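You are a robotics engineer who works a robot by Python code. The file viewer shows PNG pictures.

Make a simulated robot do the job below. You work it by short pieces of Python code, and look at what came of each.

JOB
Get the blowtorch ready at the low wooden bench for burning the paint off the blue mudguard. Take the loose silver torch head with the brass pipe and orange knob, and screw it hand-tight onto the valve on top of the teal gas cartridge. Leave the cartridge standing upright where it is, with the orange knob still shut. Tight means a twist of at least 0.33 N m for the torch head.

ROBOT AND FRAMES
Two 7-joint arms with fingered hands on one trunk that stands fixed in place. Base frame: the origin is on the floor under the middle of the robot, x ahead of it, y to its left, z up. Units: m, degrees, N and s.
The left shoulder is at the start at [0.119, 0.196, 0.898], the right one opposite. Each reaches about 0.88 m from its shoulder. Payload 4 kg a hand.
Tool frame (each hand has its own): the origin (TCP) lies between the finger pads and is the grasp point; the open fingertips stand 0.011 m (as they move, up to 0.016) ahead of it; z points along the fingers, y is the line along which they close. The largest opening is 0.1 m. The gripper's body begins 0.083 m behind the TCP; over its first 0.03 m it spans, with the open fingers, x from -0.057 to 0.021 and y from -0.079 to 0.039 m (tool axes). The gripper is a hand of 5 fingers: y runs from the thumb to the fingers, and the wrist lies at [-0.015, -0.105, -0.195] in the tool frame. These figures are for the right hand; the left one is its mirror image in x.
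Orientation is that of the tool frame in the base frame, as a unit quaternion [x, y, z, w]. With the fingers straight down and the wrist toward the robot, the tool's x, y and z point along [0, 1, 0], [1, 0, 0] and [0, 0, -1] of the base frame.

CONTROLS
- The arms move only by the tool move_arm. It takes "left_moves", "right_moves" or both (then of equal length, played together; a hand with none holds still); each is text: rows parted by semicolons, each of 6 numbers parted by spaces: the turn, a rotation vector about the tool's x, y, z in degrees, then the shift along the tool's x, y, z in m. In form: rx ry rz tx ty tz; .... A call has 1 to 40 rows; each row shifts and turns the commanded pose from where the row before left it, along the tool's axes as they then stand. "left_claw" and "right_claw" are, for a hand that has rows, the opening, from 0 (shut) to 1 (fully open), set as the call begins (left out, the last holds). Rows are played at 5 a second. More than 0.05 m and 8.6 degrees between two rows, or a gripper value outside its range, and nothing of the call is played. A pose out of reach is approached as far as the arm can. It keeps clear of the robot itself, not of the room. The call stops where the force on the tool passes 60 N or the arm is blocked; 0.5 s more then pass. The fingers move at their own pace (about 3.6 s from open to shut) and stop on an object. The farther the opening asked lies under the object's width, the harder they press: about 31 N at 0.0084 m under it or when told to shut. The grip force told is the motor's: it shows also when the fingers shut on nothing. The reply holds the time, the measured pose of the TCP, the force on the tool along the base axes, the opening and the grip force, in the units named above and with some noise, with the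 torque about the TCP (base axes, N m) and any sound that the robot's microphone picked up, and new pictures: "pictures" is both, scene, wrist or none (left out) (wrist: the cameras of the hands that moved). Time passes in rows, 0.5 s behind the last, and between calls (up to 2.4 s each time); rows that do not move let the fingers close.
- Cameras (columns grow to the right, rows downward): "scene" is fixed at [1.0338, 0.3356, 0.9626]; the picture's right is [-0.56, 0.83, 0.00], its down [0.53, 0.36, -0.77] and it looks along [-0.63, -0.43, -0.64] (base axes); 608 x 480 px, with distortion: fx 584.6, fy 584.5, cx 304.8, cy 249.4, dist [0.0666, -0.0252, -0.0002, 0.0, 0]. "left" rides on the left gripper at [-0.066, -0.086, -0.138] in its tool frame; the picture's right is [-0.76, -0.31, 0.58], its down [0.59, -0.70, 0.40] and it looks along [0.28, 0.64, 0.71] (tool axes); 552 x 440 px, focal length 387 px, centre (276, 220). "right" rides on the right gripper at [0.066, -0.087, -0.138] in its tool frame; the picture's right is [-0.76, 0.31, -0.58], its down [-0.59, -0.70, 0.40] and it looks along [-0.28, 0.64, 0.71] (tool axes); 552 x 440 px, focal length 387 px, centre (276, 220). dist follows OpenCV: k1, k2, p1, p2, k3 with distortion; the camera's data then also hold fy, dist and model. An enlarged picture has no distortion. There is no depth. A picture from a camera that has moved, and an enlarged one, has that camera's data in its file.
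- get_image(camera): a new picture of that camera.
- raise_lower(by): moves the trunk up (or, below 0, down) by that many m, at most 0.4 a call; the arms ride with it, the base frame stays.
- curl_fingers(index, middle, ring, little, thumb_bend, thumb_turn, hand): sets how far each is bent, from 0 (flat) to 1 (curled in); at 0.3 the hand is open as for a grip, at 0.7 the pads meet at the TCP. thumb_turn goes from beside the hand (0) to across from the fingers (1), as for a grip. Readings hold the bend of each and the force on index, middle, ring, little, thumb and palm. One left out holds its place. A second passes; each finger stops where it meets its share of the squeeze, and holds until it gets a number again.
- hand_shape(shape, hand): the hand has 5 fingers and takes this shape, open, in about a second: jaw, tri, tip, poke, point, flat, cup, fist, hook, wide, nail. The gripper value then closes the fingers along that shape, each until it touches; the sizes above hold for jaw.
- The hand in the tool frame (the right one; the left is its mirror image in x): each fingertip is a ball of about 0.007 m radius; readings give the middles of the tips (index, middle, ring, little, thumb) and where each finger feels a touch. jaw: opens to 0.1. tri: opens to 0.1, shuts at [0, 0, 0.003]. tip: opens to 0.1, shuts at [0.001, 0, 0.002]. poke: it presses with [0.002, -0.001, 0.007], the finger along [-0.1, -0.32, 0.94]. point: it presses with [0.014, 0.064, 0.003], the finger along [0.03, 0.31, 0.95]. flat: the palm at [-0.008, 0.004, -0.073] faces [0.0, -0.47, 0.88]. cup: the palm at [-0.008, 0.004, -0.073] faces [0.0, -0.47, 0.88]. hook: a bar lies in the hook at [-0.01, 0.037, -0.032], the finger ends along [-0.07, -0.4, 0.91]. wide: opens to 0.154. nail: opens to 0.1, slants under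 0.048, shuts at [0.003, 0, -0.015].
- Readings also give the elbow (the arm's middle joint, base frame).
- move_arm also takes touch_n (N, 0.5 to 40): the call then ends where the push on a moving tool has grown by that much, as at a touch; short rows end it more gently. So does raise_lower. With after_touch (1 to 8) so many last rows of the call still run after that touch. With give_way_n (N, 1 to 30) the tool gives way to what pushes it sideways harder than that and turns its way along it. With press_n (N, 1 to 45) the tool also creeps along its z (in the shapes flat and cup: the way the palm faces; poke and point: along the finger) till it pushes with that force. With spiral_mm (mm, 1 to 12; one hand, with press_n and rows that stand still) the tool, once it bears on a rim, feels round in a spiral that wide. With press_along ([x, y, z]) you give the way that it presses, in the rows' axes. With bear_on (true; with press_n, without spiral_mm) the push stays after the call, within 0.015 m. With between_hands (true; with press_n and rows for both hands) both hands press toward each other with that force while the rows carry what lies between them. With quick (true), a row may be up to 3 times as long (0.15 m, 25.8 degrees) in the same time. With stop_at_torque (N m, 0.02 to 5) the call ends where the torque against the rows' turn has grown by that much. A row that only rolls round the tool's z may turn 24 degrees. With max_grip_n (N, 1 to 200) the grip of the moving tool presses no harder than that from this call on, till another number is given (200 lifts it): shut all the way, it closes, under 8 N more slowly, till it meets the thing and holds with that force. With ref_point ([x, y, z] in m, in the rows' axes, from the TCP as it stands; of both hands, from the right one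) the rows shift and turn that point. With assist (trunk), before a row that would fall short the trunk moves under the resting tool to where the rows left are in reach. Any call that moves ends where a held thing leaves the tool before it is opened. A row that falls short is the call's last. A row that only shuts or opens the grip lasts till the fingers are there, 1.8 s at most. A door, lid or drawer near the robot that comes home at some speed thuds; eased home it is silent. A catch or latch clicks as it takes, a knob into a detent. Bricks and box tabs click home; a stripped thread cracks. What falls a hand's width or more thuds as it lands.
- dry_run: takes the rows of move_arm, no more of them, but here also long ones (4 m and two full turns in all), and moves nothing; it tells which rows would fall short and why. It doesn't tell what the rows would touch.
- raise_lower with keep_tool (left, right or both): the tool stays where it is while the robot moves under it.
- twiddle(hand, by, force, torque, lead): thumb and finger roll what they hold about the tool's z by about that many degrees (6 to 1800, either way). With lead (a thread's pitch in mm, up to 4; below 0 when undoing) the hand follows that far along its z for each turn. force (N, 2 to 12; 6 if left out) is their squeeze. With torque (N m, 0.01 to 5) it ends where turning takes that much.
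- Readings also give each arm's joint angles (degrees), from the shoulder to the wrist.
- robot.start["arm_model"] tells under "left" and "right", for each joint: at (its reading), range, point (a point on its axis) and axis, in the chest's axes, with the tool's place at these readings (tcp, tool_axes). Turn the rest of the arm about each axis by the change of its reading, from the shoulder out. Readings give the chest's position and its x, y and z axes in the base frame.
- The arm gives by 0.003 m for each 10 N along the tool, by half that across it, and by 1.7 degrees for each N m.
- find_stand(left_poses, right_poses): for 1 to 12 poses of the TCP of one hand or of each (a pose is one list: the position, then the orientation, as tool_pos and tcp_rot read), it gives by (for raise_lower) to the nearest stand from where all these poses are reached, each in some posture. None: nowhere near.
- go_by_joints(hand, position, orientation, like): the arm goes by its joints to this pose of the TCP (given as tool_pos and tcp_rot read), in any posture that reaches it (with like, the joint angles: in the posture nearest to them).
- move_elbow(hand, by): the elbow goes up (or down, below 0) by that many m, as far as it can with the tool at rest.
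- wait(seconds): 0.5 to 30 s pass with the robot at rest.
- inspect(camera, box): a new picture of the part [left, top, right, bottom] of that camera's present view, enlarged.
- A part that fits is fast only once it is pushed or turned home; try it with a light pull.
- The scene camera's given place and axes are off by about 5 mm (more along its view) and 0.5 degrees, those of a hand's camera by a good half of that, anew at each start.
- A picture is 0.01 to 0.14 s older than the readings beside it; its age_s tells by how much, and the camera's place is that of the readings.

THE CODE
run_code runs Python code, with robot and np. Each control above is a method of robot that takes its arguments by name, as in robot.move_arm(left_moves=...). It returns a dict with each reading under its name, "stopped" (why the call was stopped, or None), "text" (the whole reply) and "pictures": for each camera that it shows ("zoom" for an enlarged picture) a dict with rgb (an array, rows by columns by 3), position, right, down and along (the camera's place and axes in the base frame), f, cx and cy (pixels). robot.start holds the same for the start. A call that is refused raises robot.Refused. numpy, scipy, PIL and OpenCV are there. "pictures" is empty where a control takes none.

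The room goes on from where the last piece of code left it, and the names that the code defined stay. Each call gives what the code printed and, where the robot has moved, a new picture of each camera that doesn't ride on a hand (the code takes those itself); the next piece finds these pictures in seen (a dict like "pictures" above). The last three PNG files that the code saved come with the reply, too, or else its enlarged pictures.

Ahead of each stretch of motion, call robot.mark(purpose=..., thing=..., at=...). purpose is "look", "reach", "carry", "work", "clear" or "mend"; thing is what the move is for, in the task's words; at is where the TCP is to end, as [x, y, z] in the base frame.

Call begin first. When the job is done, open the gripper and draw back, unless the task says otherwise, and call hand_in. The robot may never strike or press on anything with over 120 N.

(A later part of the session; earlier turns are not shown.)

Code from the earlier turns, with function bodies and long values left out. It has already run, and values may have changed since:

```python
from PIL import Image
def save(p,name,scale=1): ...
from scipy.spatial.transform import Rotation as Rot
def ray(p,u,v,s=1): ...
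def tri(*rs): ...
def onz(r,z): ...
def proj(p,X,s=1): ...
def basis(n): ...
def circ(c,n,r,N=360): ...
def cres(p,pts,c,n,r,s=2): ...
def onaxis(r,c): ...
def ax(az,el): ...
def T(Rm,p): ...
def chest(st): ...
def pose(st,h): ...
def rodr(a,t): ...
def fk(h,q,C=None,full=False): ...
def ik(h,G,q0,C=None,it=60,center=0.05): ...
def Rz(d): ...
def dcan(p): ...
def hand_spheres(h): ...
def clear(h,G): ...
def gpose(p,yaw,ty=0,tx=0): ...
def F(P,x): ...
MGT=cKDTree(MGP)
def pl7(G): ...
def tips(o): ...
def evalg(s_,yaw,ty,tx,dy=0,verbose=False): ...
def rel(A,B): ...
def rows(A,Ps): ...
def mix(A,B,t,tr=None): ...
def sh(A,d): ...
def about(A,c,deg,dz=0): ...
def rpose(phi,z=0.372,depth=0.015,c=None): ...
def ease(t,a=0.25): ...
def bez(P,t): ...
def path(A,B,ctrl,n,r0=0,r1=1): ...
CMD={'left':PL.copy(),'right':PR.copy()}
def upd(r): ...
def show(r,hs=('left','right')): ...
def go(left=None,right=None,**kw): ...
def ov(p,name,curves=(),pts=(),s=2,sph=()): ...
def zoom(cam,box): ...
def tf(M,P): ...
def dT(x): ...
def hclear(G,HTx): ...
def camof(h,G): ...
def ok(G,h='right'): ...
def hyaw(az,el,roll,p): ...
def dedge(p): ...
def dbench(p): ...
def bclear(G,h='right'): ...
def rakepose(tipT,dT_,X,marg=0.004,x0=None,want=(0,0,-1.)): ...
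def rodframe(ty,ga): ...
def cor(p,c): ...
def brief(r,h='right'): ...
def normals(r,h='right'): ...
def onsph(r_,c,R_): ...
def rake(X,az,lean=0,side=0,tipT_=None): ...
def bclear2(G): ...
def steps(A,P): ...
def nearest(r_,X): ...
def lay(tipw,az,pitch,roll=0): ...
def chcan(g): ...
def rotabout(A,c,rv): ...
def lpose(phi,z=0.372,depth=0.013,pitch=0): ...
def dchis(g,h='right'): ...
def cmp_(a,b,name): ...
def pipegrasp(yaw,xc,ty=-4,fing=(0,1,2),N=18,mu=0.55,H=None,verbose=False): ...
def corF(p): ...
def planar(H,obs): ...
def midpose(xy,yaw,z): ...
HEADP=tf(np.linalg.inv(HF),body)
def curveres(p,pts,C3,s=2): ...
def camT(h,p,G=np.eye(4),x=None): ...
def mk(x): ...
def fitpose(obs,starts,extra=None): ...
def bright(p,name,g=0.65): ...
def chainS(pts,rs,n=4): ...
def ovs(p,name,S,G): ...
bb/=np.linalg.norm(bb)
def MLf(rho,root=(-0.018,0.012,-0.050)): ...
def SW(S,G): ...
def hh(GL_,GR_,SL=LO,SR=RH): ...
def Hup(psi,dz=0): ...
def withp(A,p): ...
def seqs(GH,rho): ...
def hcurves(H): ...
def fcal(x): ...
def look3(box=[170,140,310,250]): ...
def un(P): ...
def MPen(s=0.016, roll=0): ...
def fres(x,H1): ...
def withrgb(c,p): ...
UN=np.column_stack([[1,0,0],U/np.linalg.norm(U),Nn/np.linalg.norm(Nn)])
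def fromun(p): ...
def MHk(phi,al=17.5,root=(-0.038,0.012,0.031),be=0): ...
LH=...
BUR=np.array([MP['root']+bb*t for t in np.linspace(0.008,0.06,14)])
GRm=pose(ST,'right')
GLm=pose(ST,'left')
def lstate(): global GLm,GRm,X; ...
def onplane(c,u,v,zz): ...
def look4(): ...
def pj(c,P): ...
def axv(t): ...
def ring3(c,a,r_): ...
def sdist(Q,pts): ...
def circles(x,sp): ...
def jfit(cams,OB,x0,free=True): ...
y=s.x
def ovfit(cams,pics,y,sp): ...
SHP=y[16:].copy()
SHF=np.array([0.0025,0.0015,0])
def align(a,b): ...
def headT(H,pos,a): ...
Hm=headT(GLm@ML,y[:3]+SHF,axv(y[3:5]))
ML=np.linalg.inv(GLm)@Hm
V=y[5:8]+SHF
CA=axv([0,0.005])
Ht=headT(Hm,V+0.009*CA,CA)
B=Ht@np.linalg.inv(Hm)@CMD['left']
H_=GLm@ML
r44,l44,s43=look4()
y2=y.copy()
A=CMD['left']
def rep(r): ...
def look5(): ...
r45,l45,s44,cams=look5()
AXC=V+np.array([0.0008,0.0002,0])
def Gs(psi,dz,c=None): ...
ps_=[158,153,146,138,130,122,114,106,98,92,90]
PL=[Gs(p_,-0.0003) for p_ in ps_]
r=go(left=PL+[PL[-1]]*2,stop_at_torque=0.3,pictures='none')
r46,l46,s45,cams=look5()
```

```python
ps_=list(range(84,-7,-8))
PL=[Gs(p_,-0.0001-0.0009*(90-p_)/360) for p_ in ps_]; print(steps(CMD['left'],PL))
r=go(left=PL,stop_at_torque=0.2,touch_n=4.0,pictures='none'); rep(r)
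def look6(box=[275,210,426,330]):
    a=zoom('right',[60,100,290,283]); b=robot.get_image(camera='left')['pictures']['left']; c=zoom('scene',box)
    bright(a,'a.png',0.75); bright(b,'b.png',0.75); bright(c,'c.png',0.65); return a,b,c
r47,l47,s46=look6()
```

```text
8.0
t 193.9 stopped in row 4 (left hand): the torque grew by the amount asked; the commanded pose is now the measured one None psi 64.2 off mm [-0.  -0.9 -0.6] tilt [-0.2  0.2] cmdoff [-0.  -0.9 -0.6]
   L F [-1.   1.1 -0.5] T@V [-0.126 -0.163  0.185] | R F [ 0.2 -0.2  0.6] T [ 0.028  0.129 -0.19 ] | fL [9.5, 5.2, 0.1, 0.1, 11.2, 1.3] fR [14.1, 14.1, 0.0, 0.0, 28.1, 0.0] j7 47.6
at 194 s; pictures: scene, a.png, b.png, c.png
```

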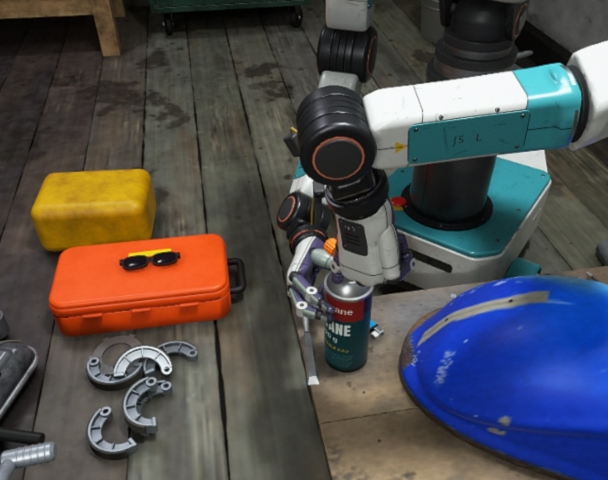

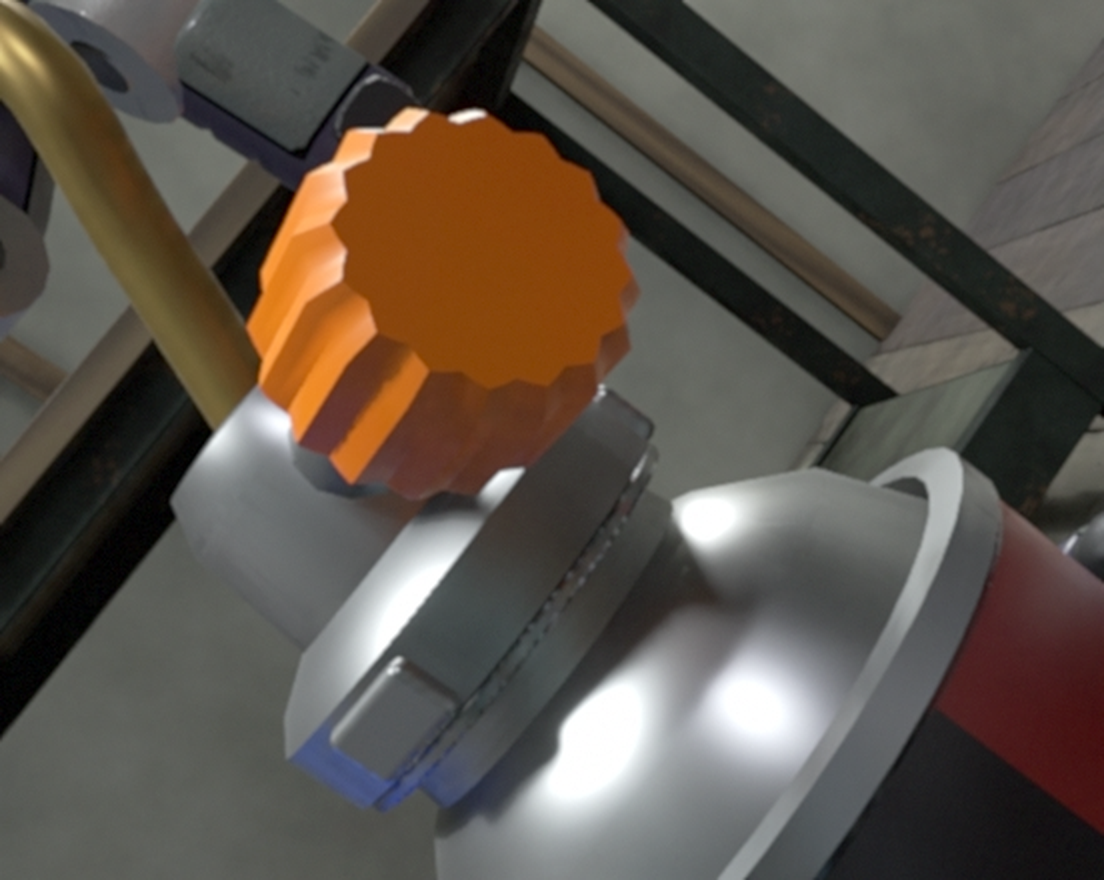

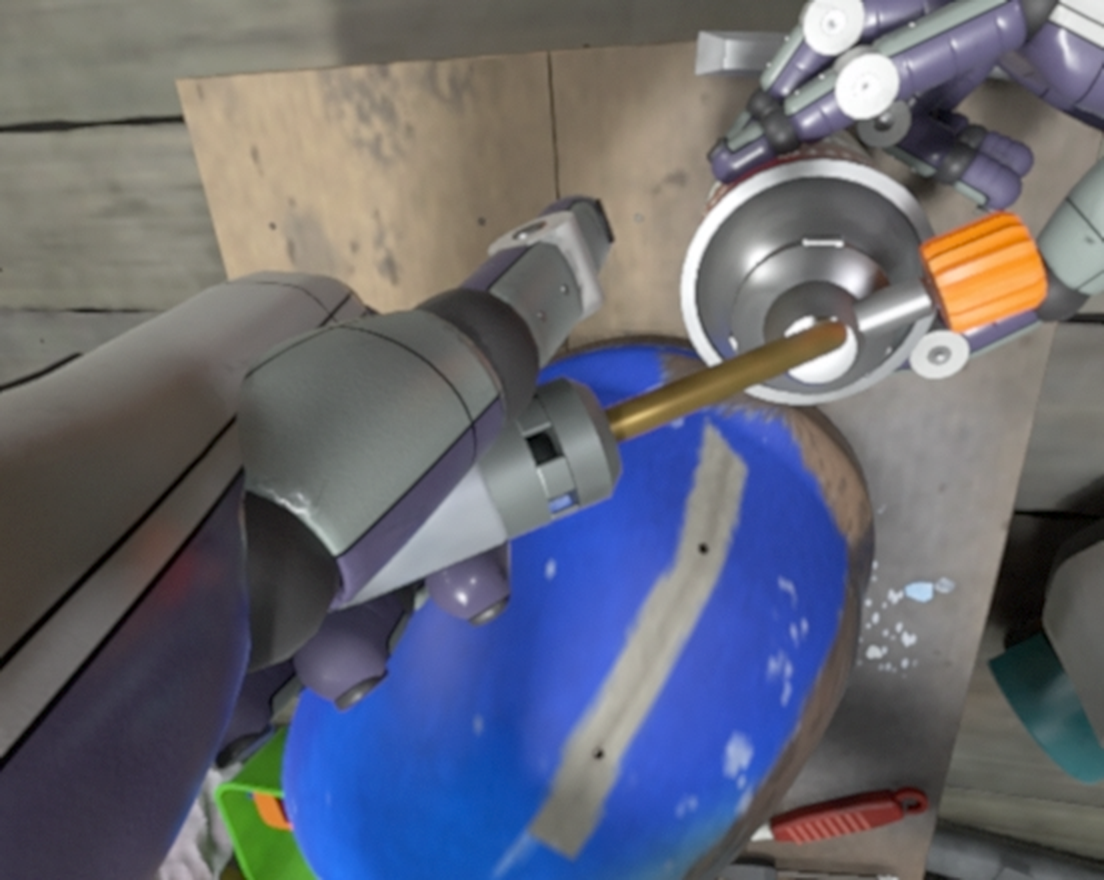

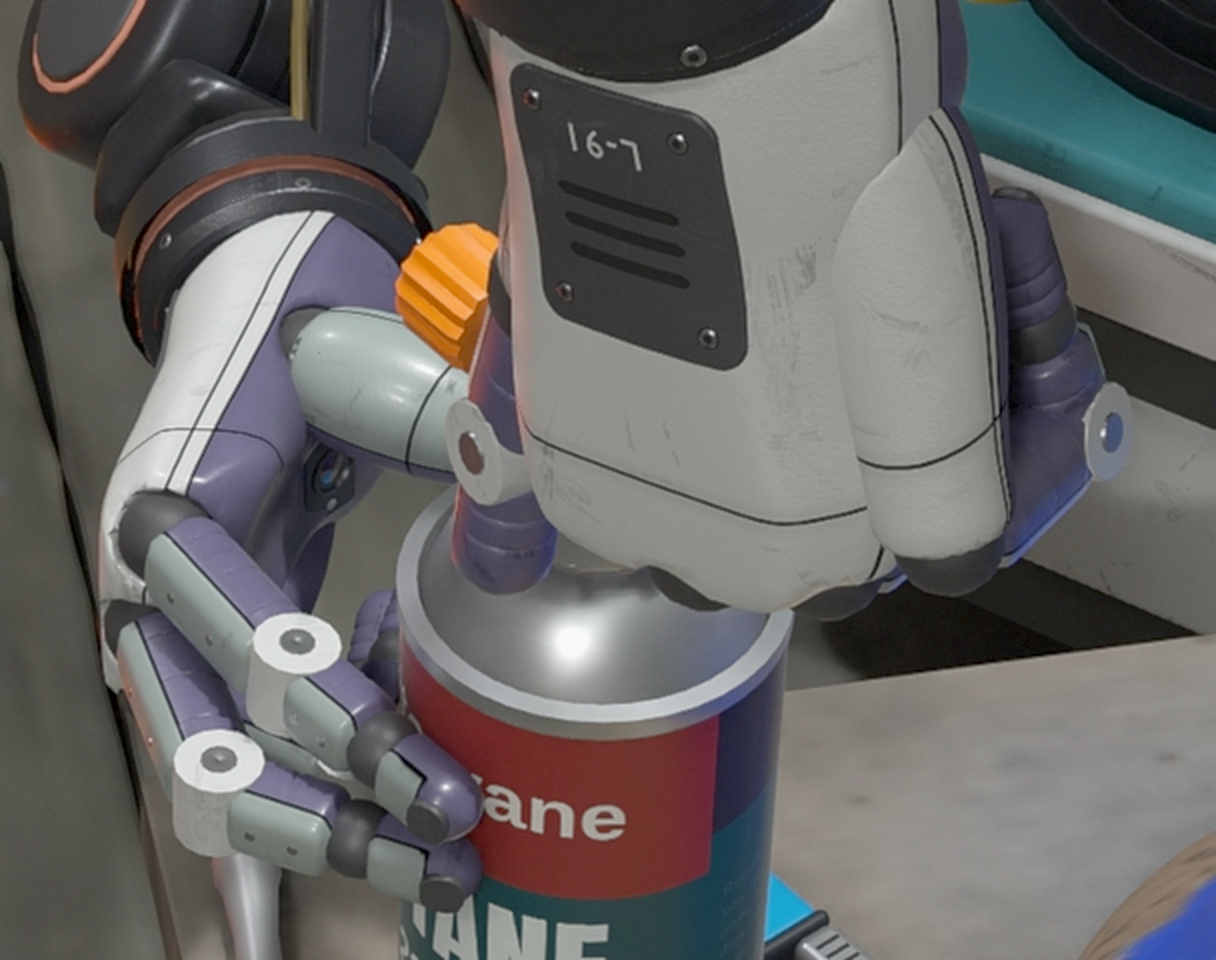

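```python
def twist(r):
    lstate(); F=np.array(r.get('left_mean force',r['left_force'])); FR=np.array(r.get('right_mean force',r['right_force']))
    return (np.array(r['left_torque'])+np.cross(GLm[:3,3]-V,F))[2],-(np.array(r['right_torque'])+np.cross(GRm[:3,3]-V,FR))[2]
psi=64.2
for k in range(2):
    PL=[Gs(psi-d_,-0.0006) for d_ in (1.5,3,4)]; psi-=4
    r=go(left=PL+[PL[-1]]*2,stop_at_torque=0.3,pictures='none'); rep(r); tw=twist(r); print(tw)
    if r['stopped'] or max(tw)>0.36: break
r48,l48,s47=look6()
```

```text
t 195.9 None None psi 60.4 off mm [0.  0.4 0.2] tilt [-0.2 -0. ] cmdoff [ 0.8  0.2 -0.6]
   L F [-1.48  1.48 -0.75] T@V [-0.11  -0.261  0.537] | R F [ 2.21 -1.07  1.8 ] T [ 0.031  0.226 -0.501] | fL [8.8, 6.2, 0.5, 0.0, 12.8, 0.7] fR [14.6, 14.6, 0.0, 0.0, 26.8, 0.0] j7 43.9
(np.float64(0.5368672002289891), np.float64(0.5012830781439104))
at 196 s; pictures: scene, a.png, b.png, c.png
```

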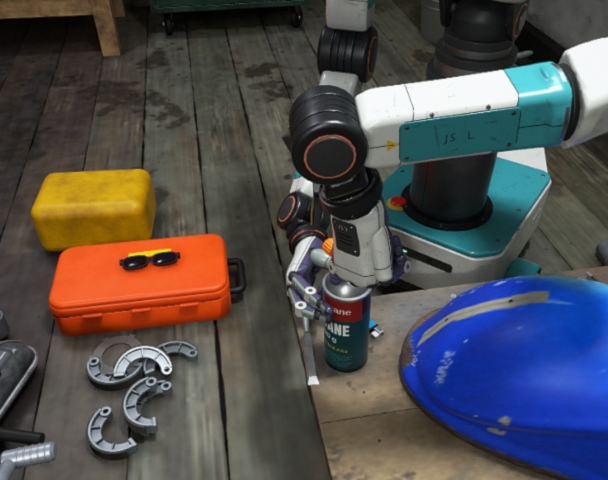

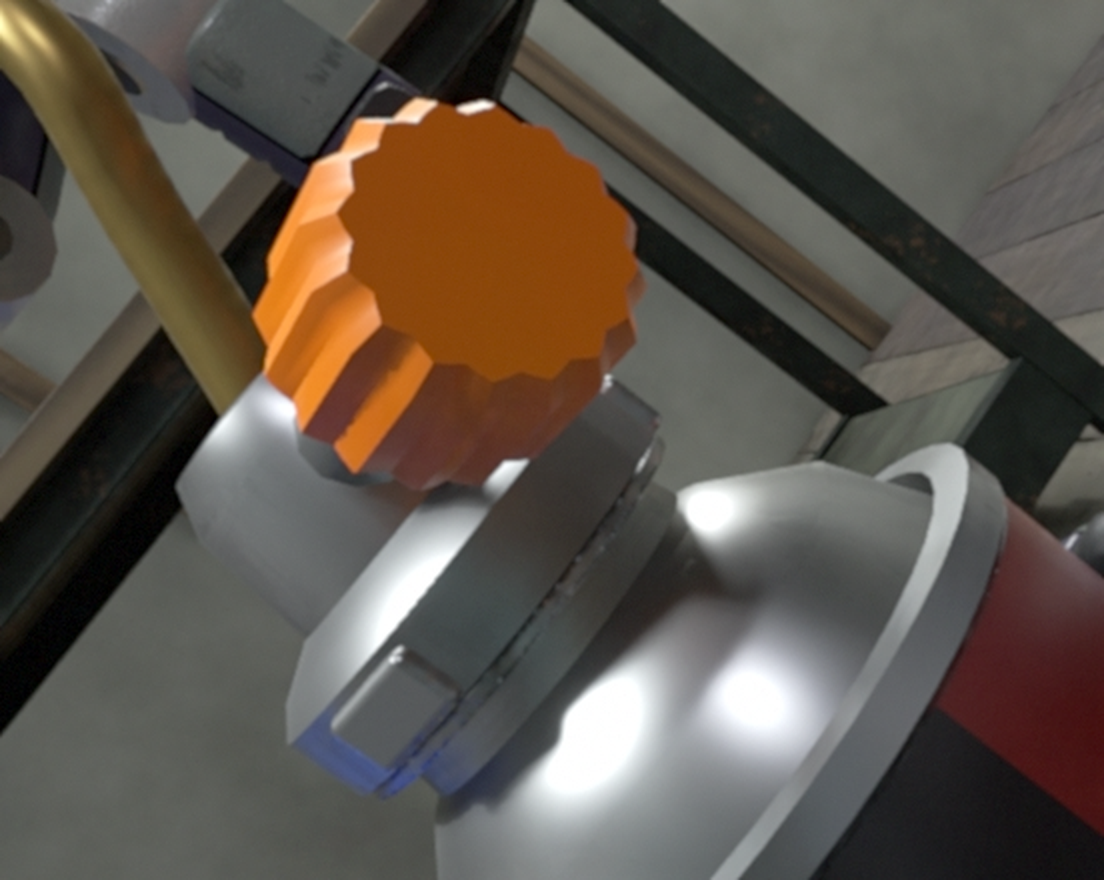

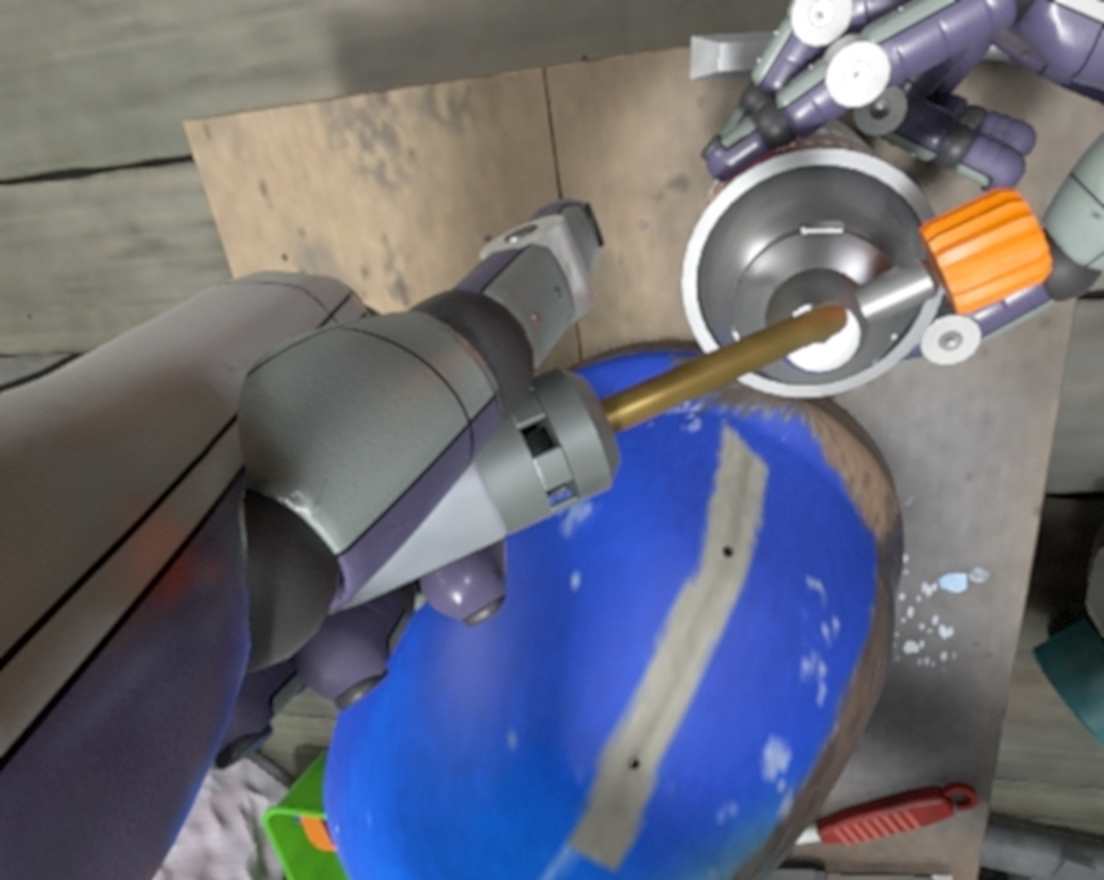

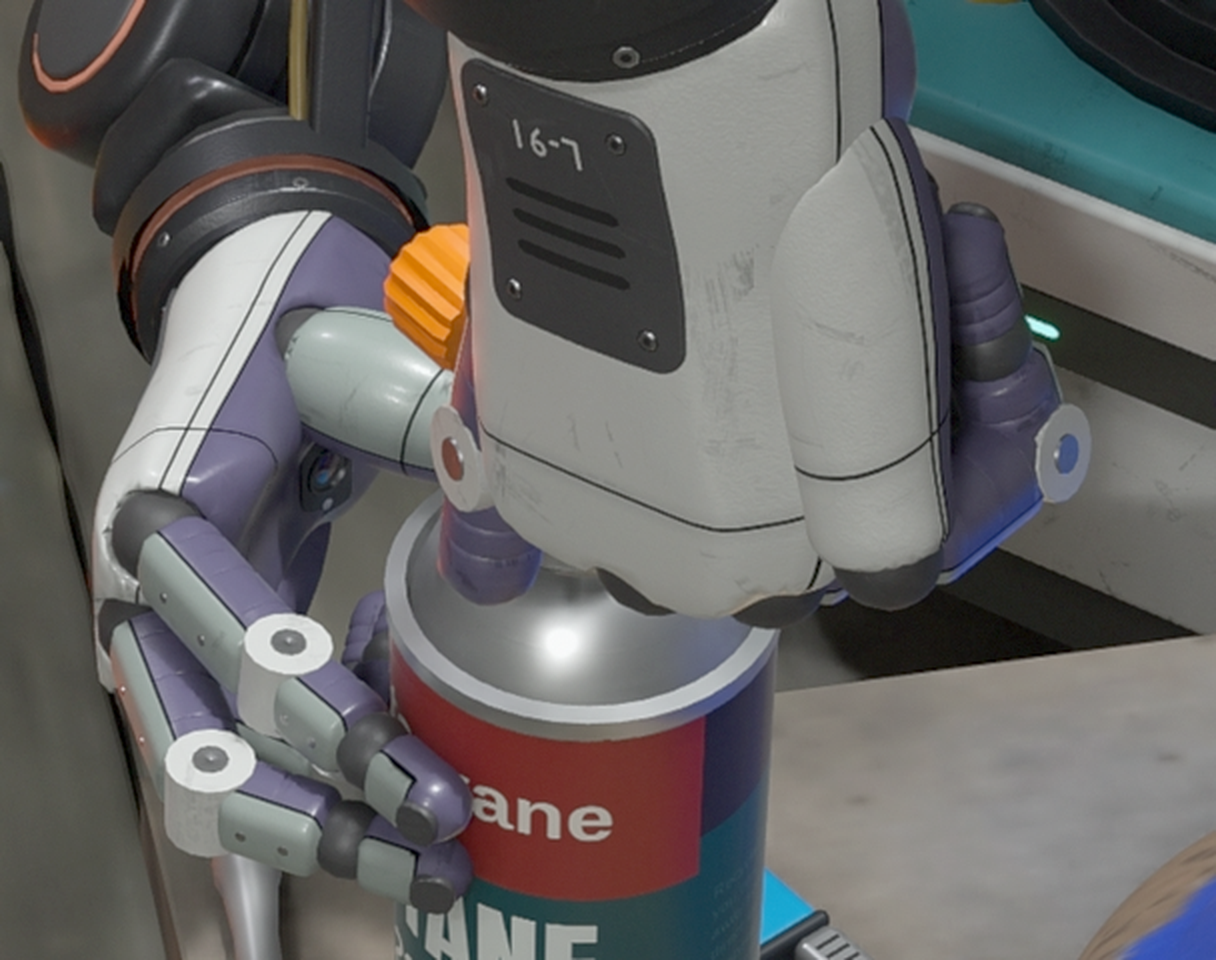

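```python
r=robot.wait(seconds=0.5); upd(r); rep(r); print(twist(r)); print(r['text'][-300:])
za=zoom('right',[90,175,225,283]); bright(za,'a.png',0.6)
# the same cut from the picture at first touch, for comparison
def recut(src,dst):
    import cv2
    def K(c): return np.array([[c['f'],0,c['cx']],[0,c['f'],c['cy']],[0,0,1.]])@np.array([np.ravel(c['right']),np.ravel(c['down']),np.ravel(c['along'])])
    Hh_=K(camT('right',dst))@np.linalg.inv(K(camT('right',src))); o=dict(dst); o['rgb']=cv2.warpPerspective(src['rgb'],Hh_,(552,440),flags=cv2.INTER_CUBIC); return o
bright(recut(r45,za),'b.png',0.6); bright(recut(r46,za),'c.png',0.6)
```

```text
t 196.4 None None psi 60.4 off mm [0.  0.3 0.2] tilt [-0.2 -0. ] cmdoff [ 0.8  0.2 -0.6]
   L F [-1.62  1.74 -0.93] T@V [-0.13  -0.298  0.479] | R F [ 2.45 -1.38  2.27] T [ 0.038  0.235 -0.481] | fL [8.9, 6.2, 0.6, 0.0, 12.6, 0.6] fR [14.6, 14.7, 0.0, 0.0, 26.8, 0.0] j7 43.9
(np.float64(0.4791213718618223), np.float64(0.48065252963891214))
005, -0.0333, 0.0025]]
right_joint angles: [15.9, 0.4, -15.7, 62.3, 136.6, -39.2, -54.1]
right_elbow: [0.1283, -0.1894, 0.5562]
trunk travel left (down, up): [-0.1, 0.646]
chest position: [0.1009, -0.0006, 0.9047]
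chest axes: [[0.9424, 0.0001, -0.3346], [-0.0001, 1.0, 0.0], [0.3346, 0.0001, 0.9424]]
at 196 s; pictures: scene, a.png, b.png, c.png
```

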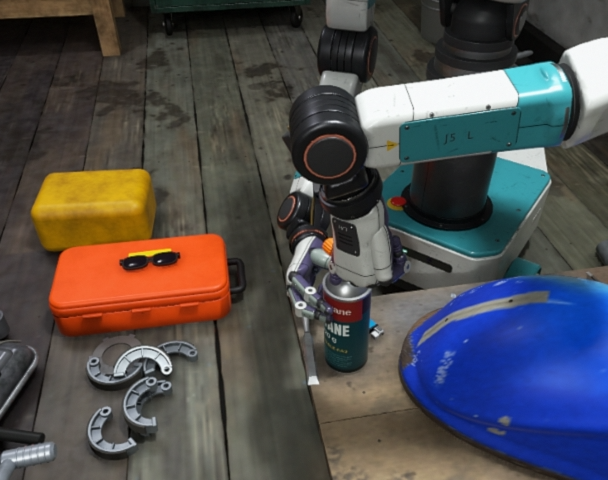

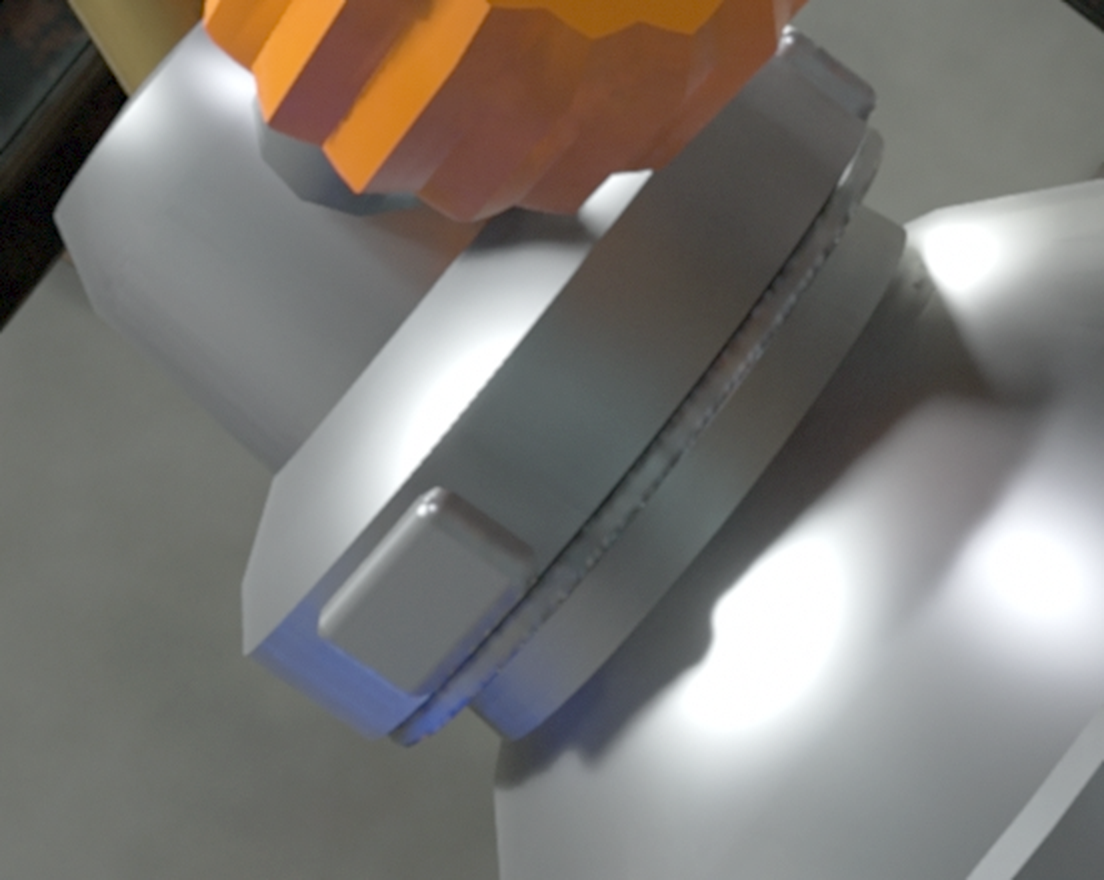

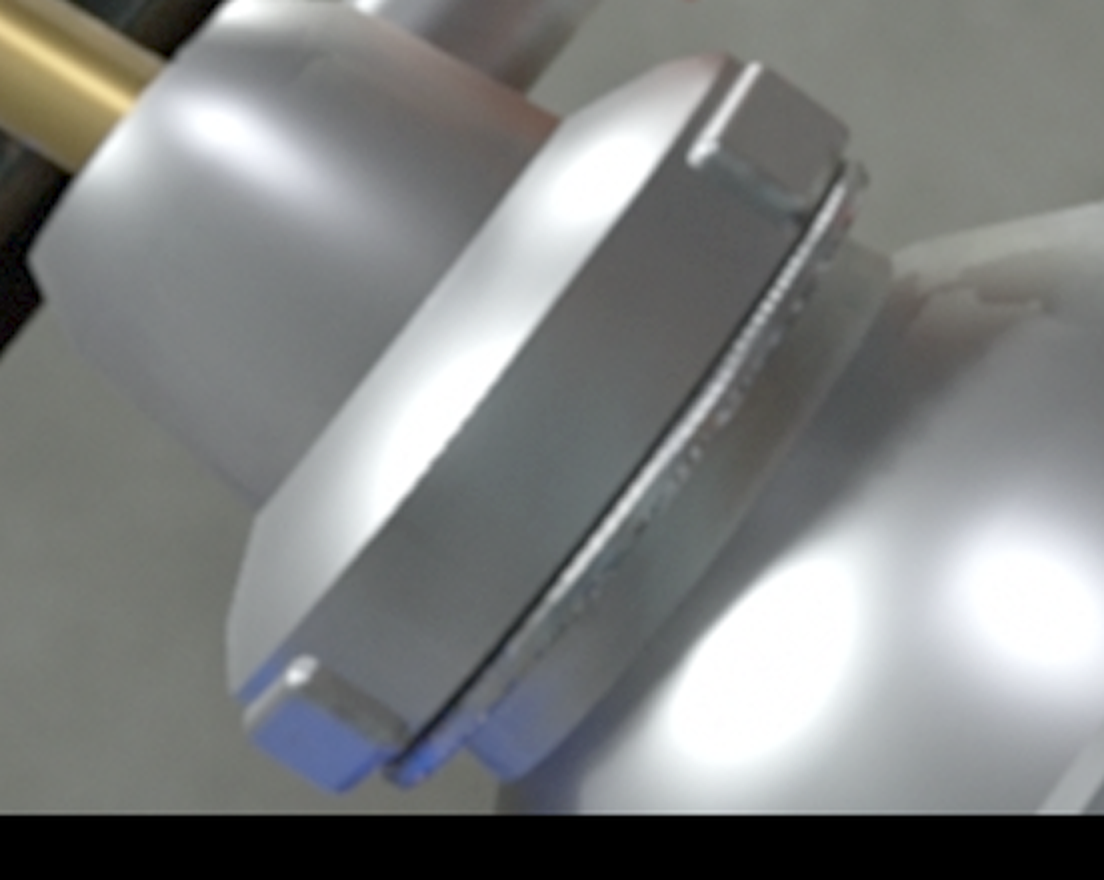

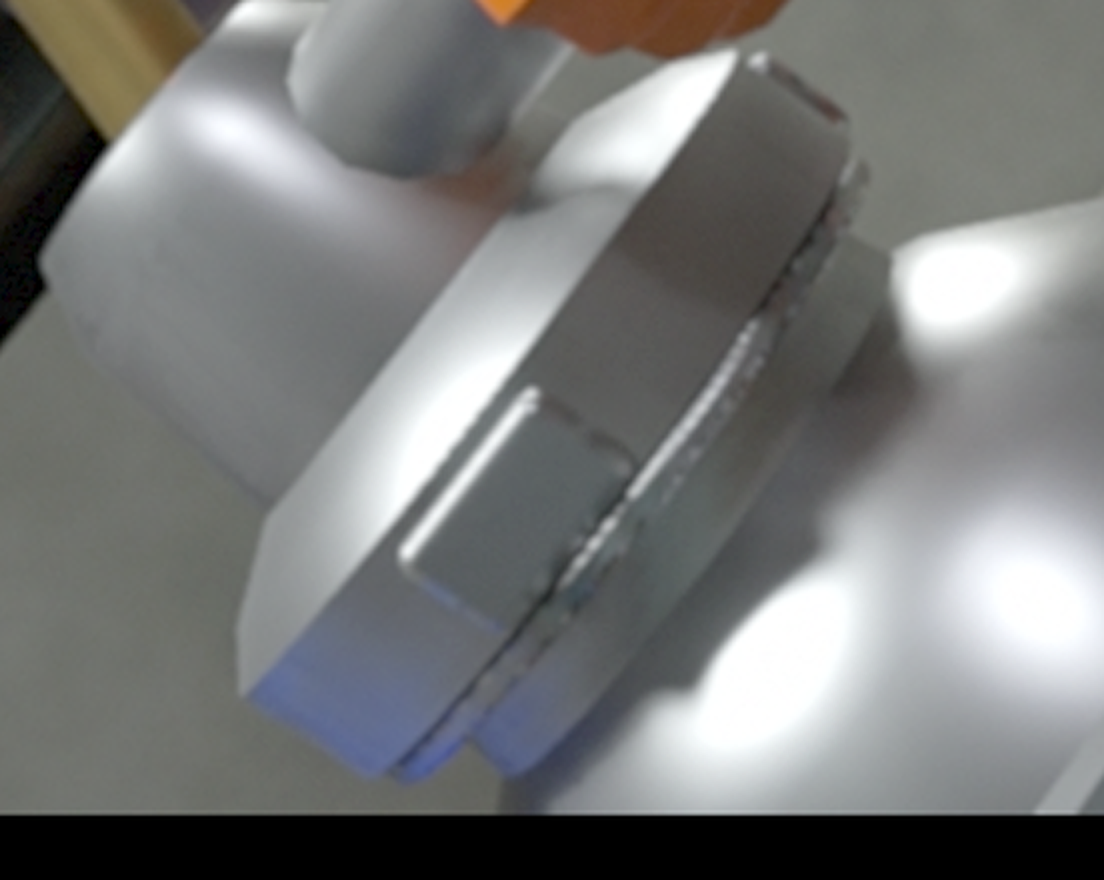

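```python
PL=[Gs(61.5,-0.0003),Gs(63.5,0.0007),Gs(65,0.0018)]
robot.mark(purpose='work',thing='torch head',at=[float(x) for x in PL[-1][:3,3]])
r=go(left=PL+[PL[-1]]*2,pictures='none'); rep(r); print(twist(r))
zb=zoom('right',[90,175,225,283]); bright(zb,'a.png',0.6)
lstate(); Hw=GLm@ML; bW=Hw[:3,:3]@bb; nW=GLm[:3,:3]@UN[:,2]; A=CMD['left']
GLe=sh(A,0.17*bW-0.02*nW+np.array([-0.05,0.03,0.01]))
PLe=path(A,GLe,[A[:3,3]-0.03*nW+0.01*bW,A[:3,3]-0.035*nW+0.11*bW],14)
hp=np.vstack([tf(Hw,HEADP)]); bp=tf(Hw,BUR)
for a in PLe:
    sa,ra=SW(LH,a); print(a[:3,3],'bur',(np.linalg.norm(sa[:65,None]-bp[None],axis=2)-ra[:65,None]-0.011).min().round(4),'head',(np.linalg.norm(sa[:65,None]-hp[None],axis=2)-ra[:65,None]).min().round(4),'mud',(MGT.query(sa)[0]-ra).min().round(3))
print(robot.dry_run(left_moves=rows(A,PLe))['text'].split('\n')[0])
```

```text
t 197.5 None None psi 64.4 off mm [-1.2  0.5 -0.7] tilt [ 0.1 -0.2] cmdoff [0.8 0.2 1.8]
   L F [-2.79 -0.63 -4.36] T@V [-0.135 -0.111  0.166] | R F [2.56 1.2  1.78] T [ 0.033  0.208 -0.069] | fL [8.0, 2.9, 0.0, 0.1, 6.8, 2.9] fR [14.6, 14.1, 0.0, 0.1, 27.1, 0.0] j7 48.3
(np.float64(0.16644022843219167), np.float64(0.06945079621900549))
[0.5203 0.1231 0.5009] bur 0.0027 head 0.0028 mud 0.135
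[0.5246 0.124  0.5022] bur 0.0054 head 0.0055 mud 0.137
[0.5318 0.1272 0.5052] bur 0.0096 head 0.0097 mud 0.141
[0.5416 0.1342 0.5109] bur 0.0143 head 0.0142 mud 0.147
[0.5514 0.1445 0.5183] bur 0.0187 head 0.0181 mud 0.153
[0.5602 0.1575 0.5272] bur 0.0236 head 0.0227 mud 0.159
[0.5675 0.173  0.5371] bur 0.0304 head 0.0294 mud 0.166
[0.5729 0.1904 0.5479] bur 0.0392 head 0.0385 mud 0.171
[0.5757 0.2095 0.5591] bur 0.0496 head 0.0499 mud 0.177
[0.5756 0.23   0.5707] bur 0.0629 head 0.0649 mud 0.181
[0.572  0.2506 0.5818] bur 0.078 head 0.0815 mud 0.184
[0.567  0.2662 0.5899] bur 0.0902 head 0.094 mud 0.185
[0.5629 0.2757 0.5947] bur 0.0979 head 0.1016 mud 0.184
[0.5614 0.2789 0.5962] bur 0.1004 head 0.1041 mud 0.184
every row is in reach
at 198 s; pictures: scene, a.png
```

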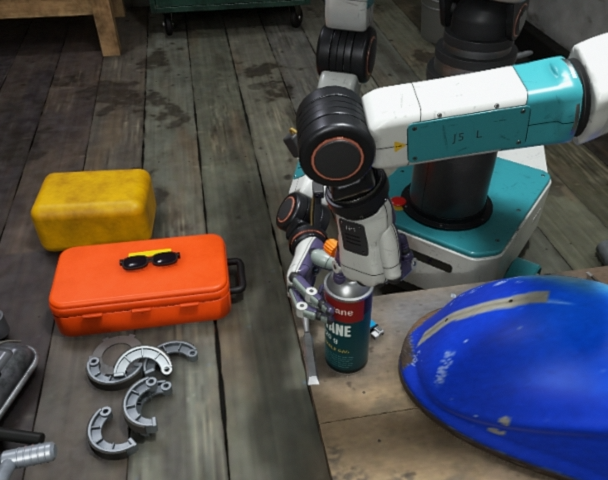

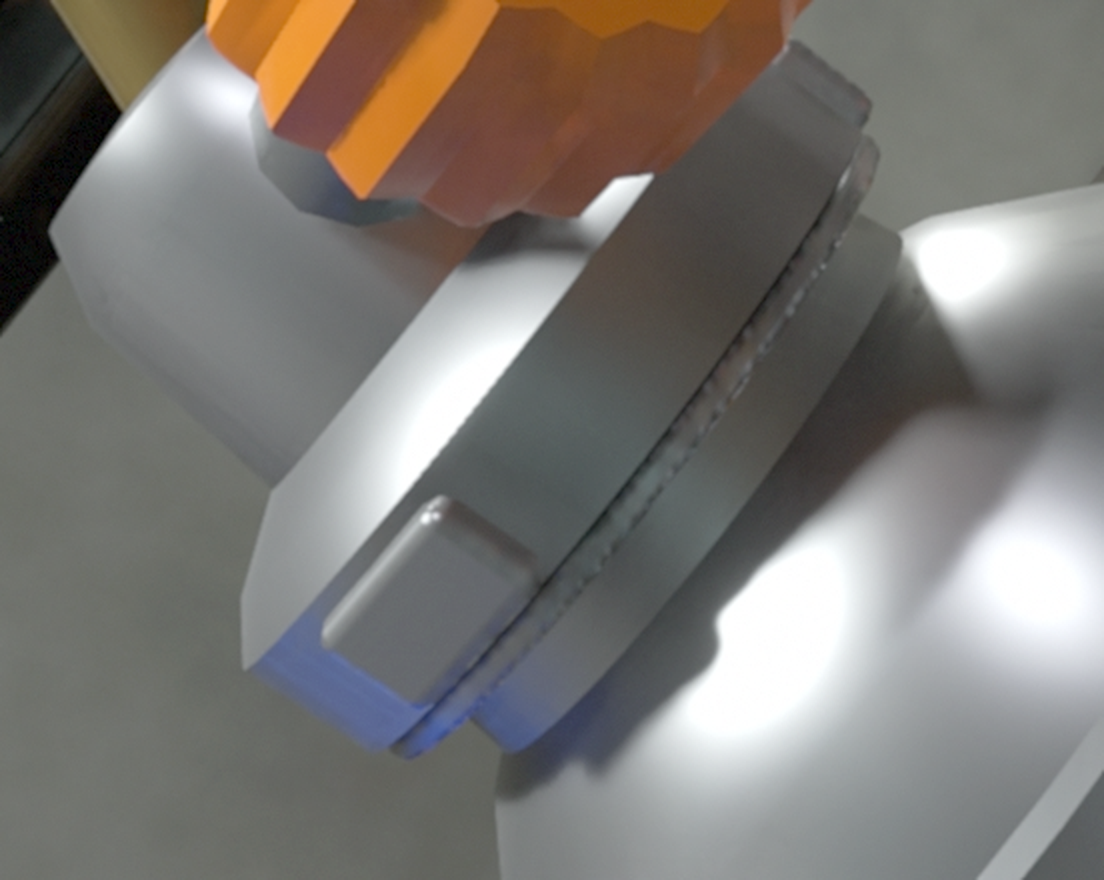

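```python
robot.mark(purpose='clear',thing='torch head',at=[float(x) for x in GLe[:3,3]])
r=robot.hand_shape(shape='hook',hand='left'); upd(r); print(r['left_bend'],r['left_finger forces'],r['left_force'],r['right_force'])
if max(r['left_bend'][:4])>0.72:
    r=robot.wait(seconds=0.6); upd(r); print(r['left_bend'])
assert max(r['left_bend'][:4])<=0.75
r=go(left=PLe,pictures='none'); print(r['stopped']); brief(r,'right'); brief(r,'left')
r49,l49,s48=look6([235,195,470,380])
```

```text
[0.5, 0.44, 0.51, 0.61, 0.73, 0.13] [0.0, 0.0, 0.1, 0.1, 0.0, 0.0] [1.0, 0.0, -0.5] [-0.4, 0.7, 2.8]
None
t 201.6 None []
   tool_pos [0.5131, 0.0516, 0.3743]
   force [0.2, 0.5, 0.9]
   torque [-0.08, 0.12, 0.03]
   bend [0.45, 0.45, 1.0, 1.0, 0.48, 1.0]
   finger forces [14.3, 13.9, 0.1, 0.0, 28.3, 0.0]
   fingertips [[0.009, 0.0388, 0.0037], [-0.0073, 0.0375, 0.004], [-0.0221, -0.0199, -0.0538], [-0.0315, -0.0174, -0.0618], [0.0001, -0.0382, 0.0043]]
   touch [[0.0084, 0.0347, 0.0001], [-0.0087, 0.0341, 0.0035], None, None, [-0.0009, -0.0324, 0.0037]]
t 201.6 None []
   tool_pos [0.562, 0.279, 0.5968]
   force [0.3, 0.2, -0.4]
   torque [-0.03, 0.0, -0.02]
   bend [0.48, 0.42, 0.47, 0.58, 0.73, 0.13]
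   finger forces [0.0, 0.1, 0.0, 0.0, 0.1, 0.0]
   fingertips [[-0.0081, 0.042, -0.0097], [0.0103, 0.044, -0.0028], [0.0272, 0.039, -0.0084], [0.0475, 0.0289, -0.023], [-0.0495, 0.048, -0.0393]]
at 202 s; pictures: scene, a.png, b.png, c.png
```

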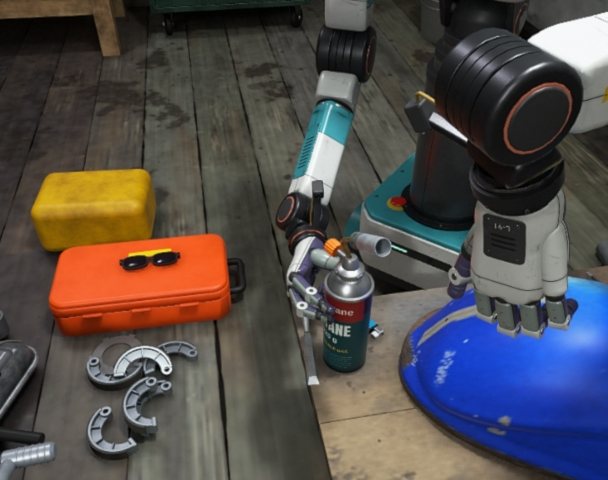

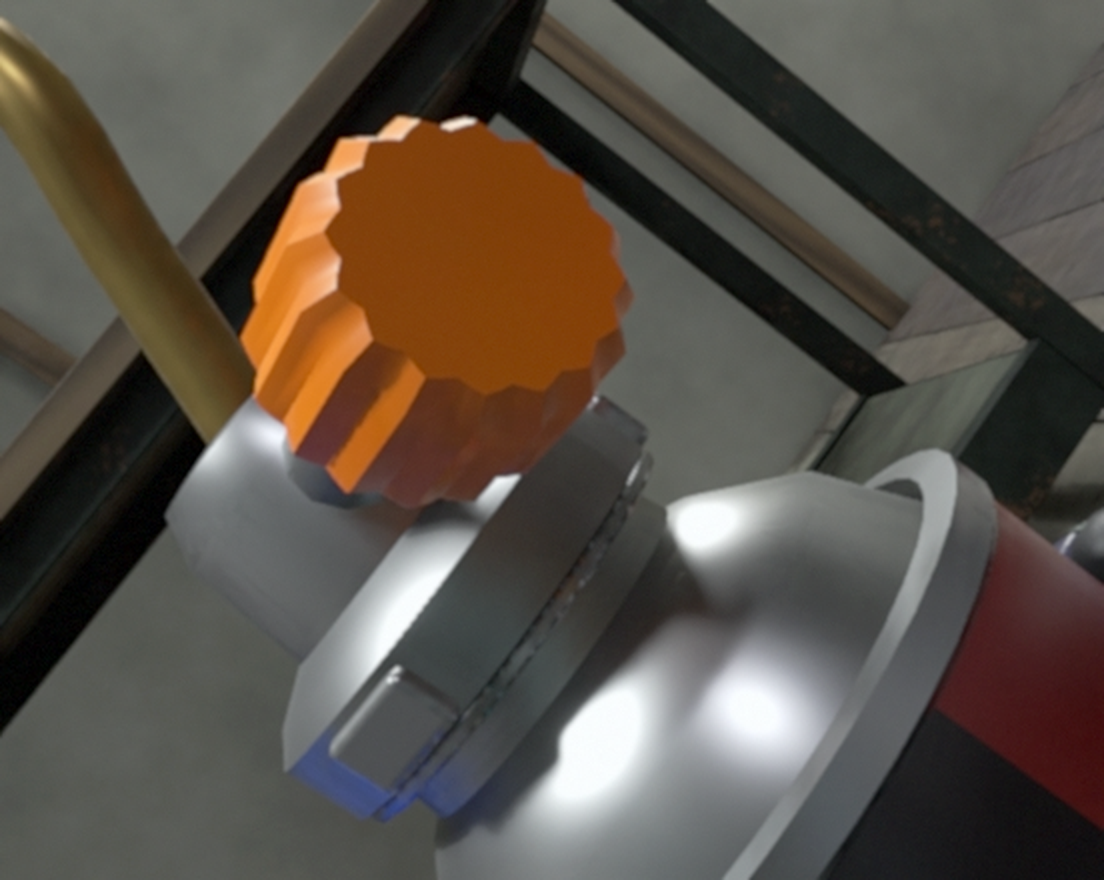

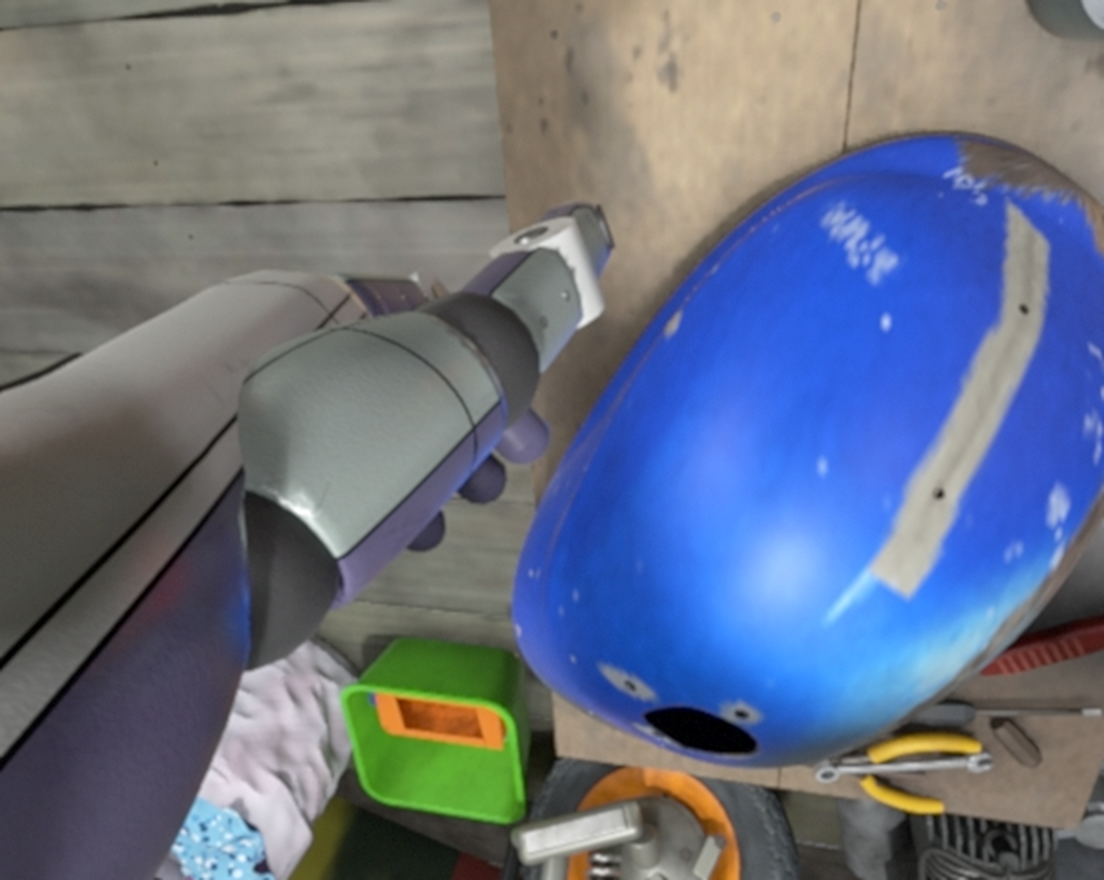

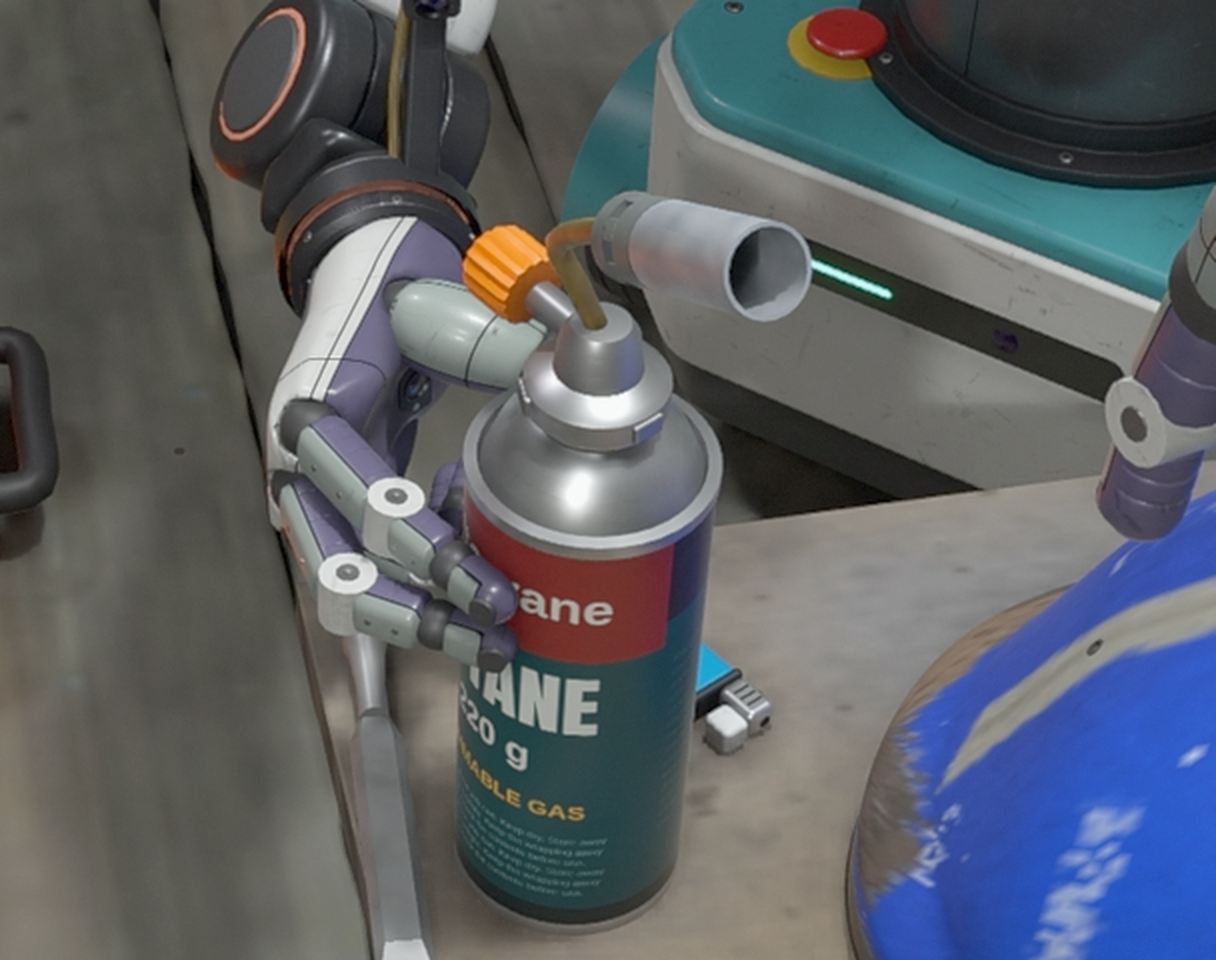

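```python
A=CMD['right']; B=sh(A,-0.16*A[:3,2]+np.array([0,0,0.03]))
PR=[A]*5+path(A,B,[A[:3,3]-0.09*A[:3,2]],10)
print(robot.dry_run(right_moves=rows(A,PR))['text'].split('\n')[0])
robot.mark(purpose='clear',thing='gas cartridge',at=[float(x) for x in B[:3,3]])
r=go(right=PR,right_claw=1.0,pictures='none'); print(r['stopped']); brief(r,'right')
a=robot.get_image(camera='right')['pictures']['right']; bright(a,'a.png',0.75)
c=zoom('scene',[235,205,470,390]); bright(c,'b.png')
s0=robot.start['pictures']['scene']; sN=robot.get_image(camera='scene')['pictures']['scene']
Image.fromarray(np.hstack([s0['rgb'],sN['rgb']])).resize((1824,720),Image.BICUBIC).save('c.png')
```

```text
every row is in reach
None
t 206.2 None []
   tool_pos [0.4825, -0.1063, 0.4064]
   force [0.4, 0.3, 0.2]
   torque [0.02, 0.01, 0.02]
   bend [0.3, 0.3, 0.94, 0.96, 0.28, 0.98]
   finger forces [0.1, 0.1, 0.0, 0.0, 0.0, 0.0]
   fingertips [[0.0086, 0.0542, -0.0001], [-0.0089, 0.0568, 0.0046], [-0.0244, -0.017, -0.0412], [-0.0326, -0.0161, -0.0486], [0.0002, -0.0581, 0.0037]]
at 206 s; pictures: scene, a.png, b.png, c.png
```

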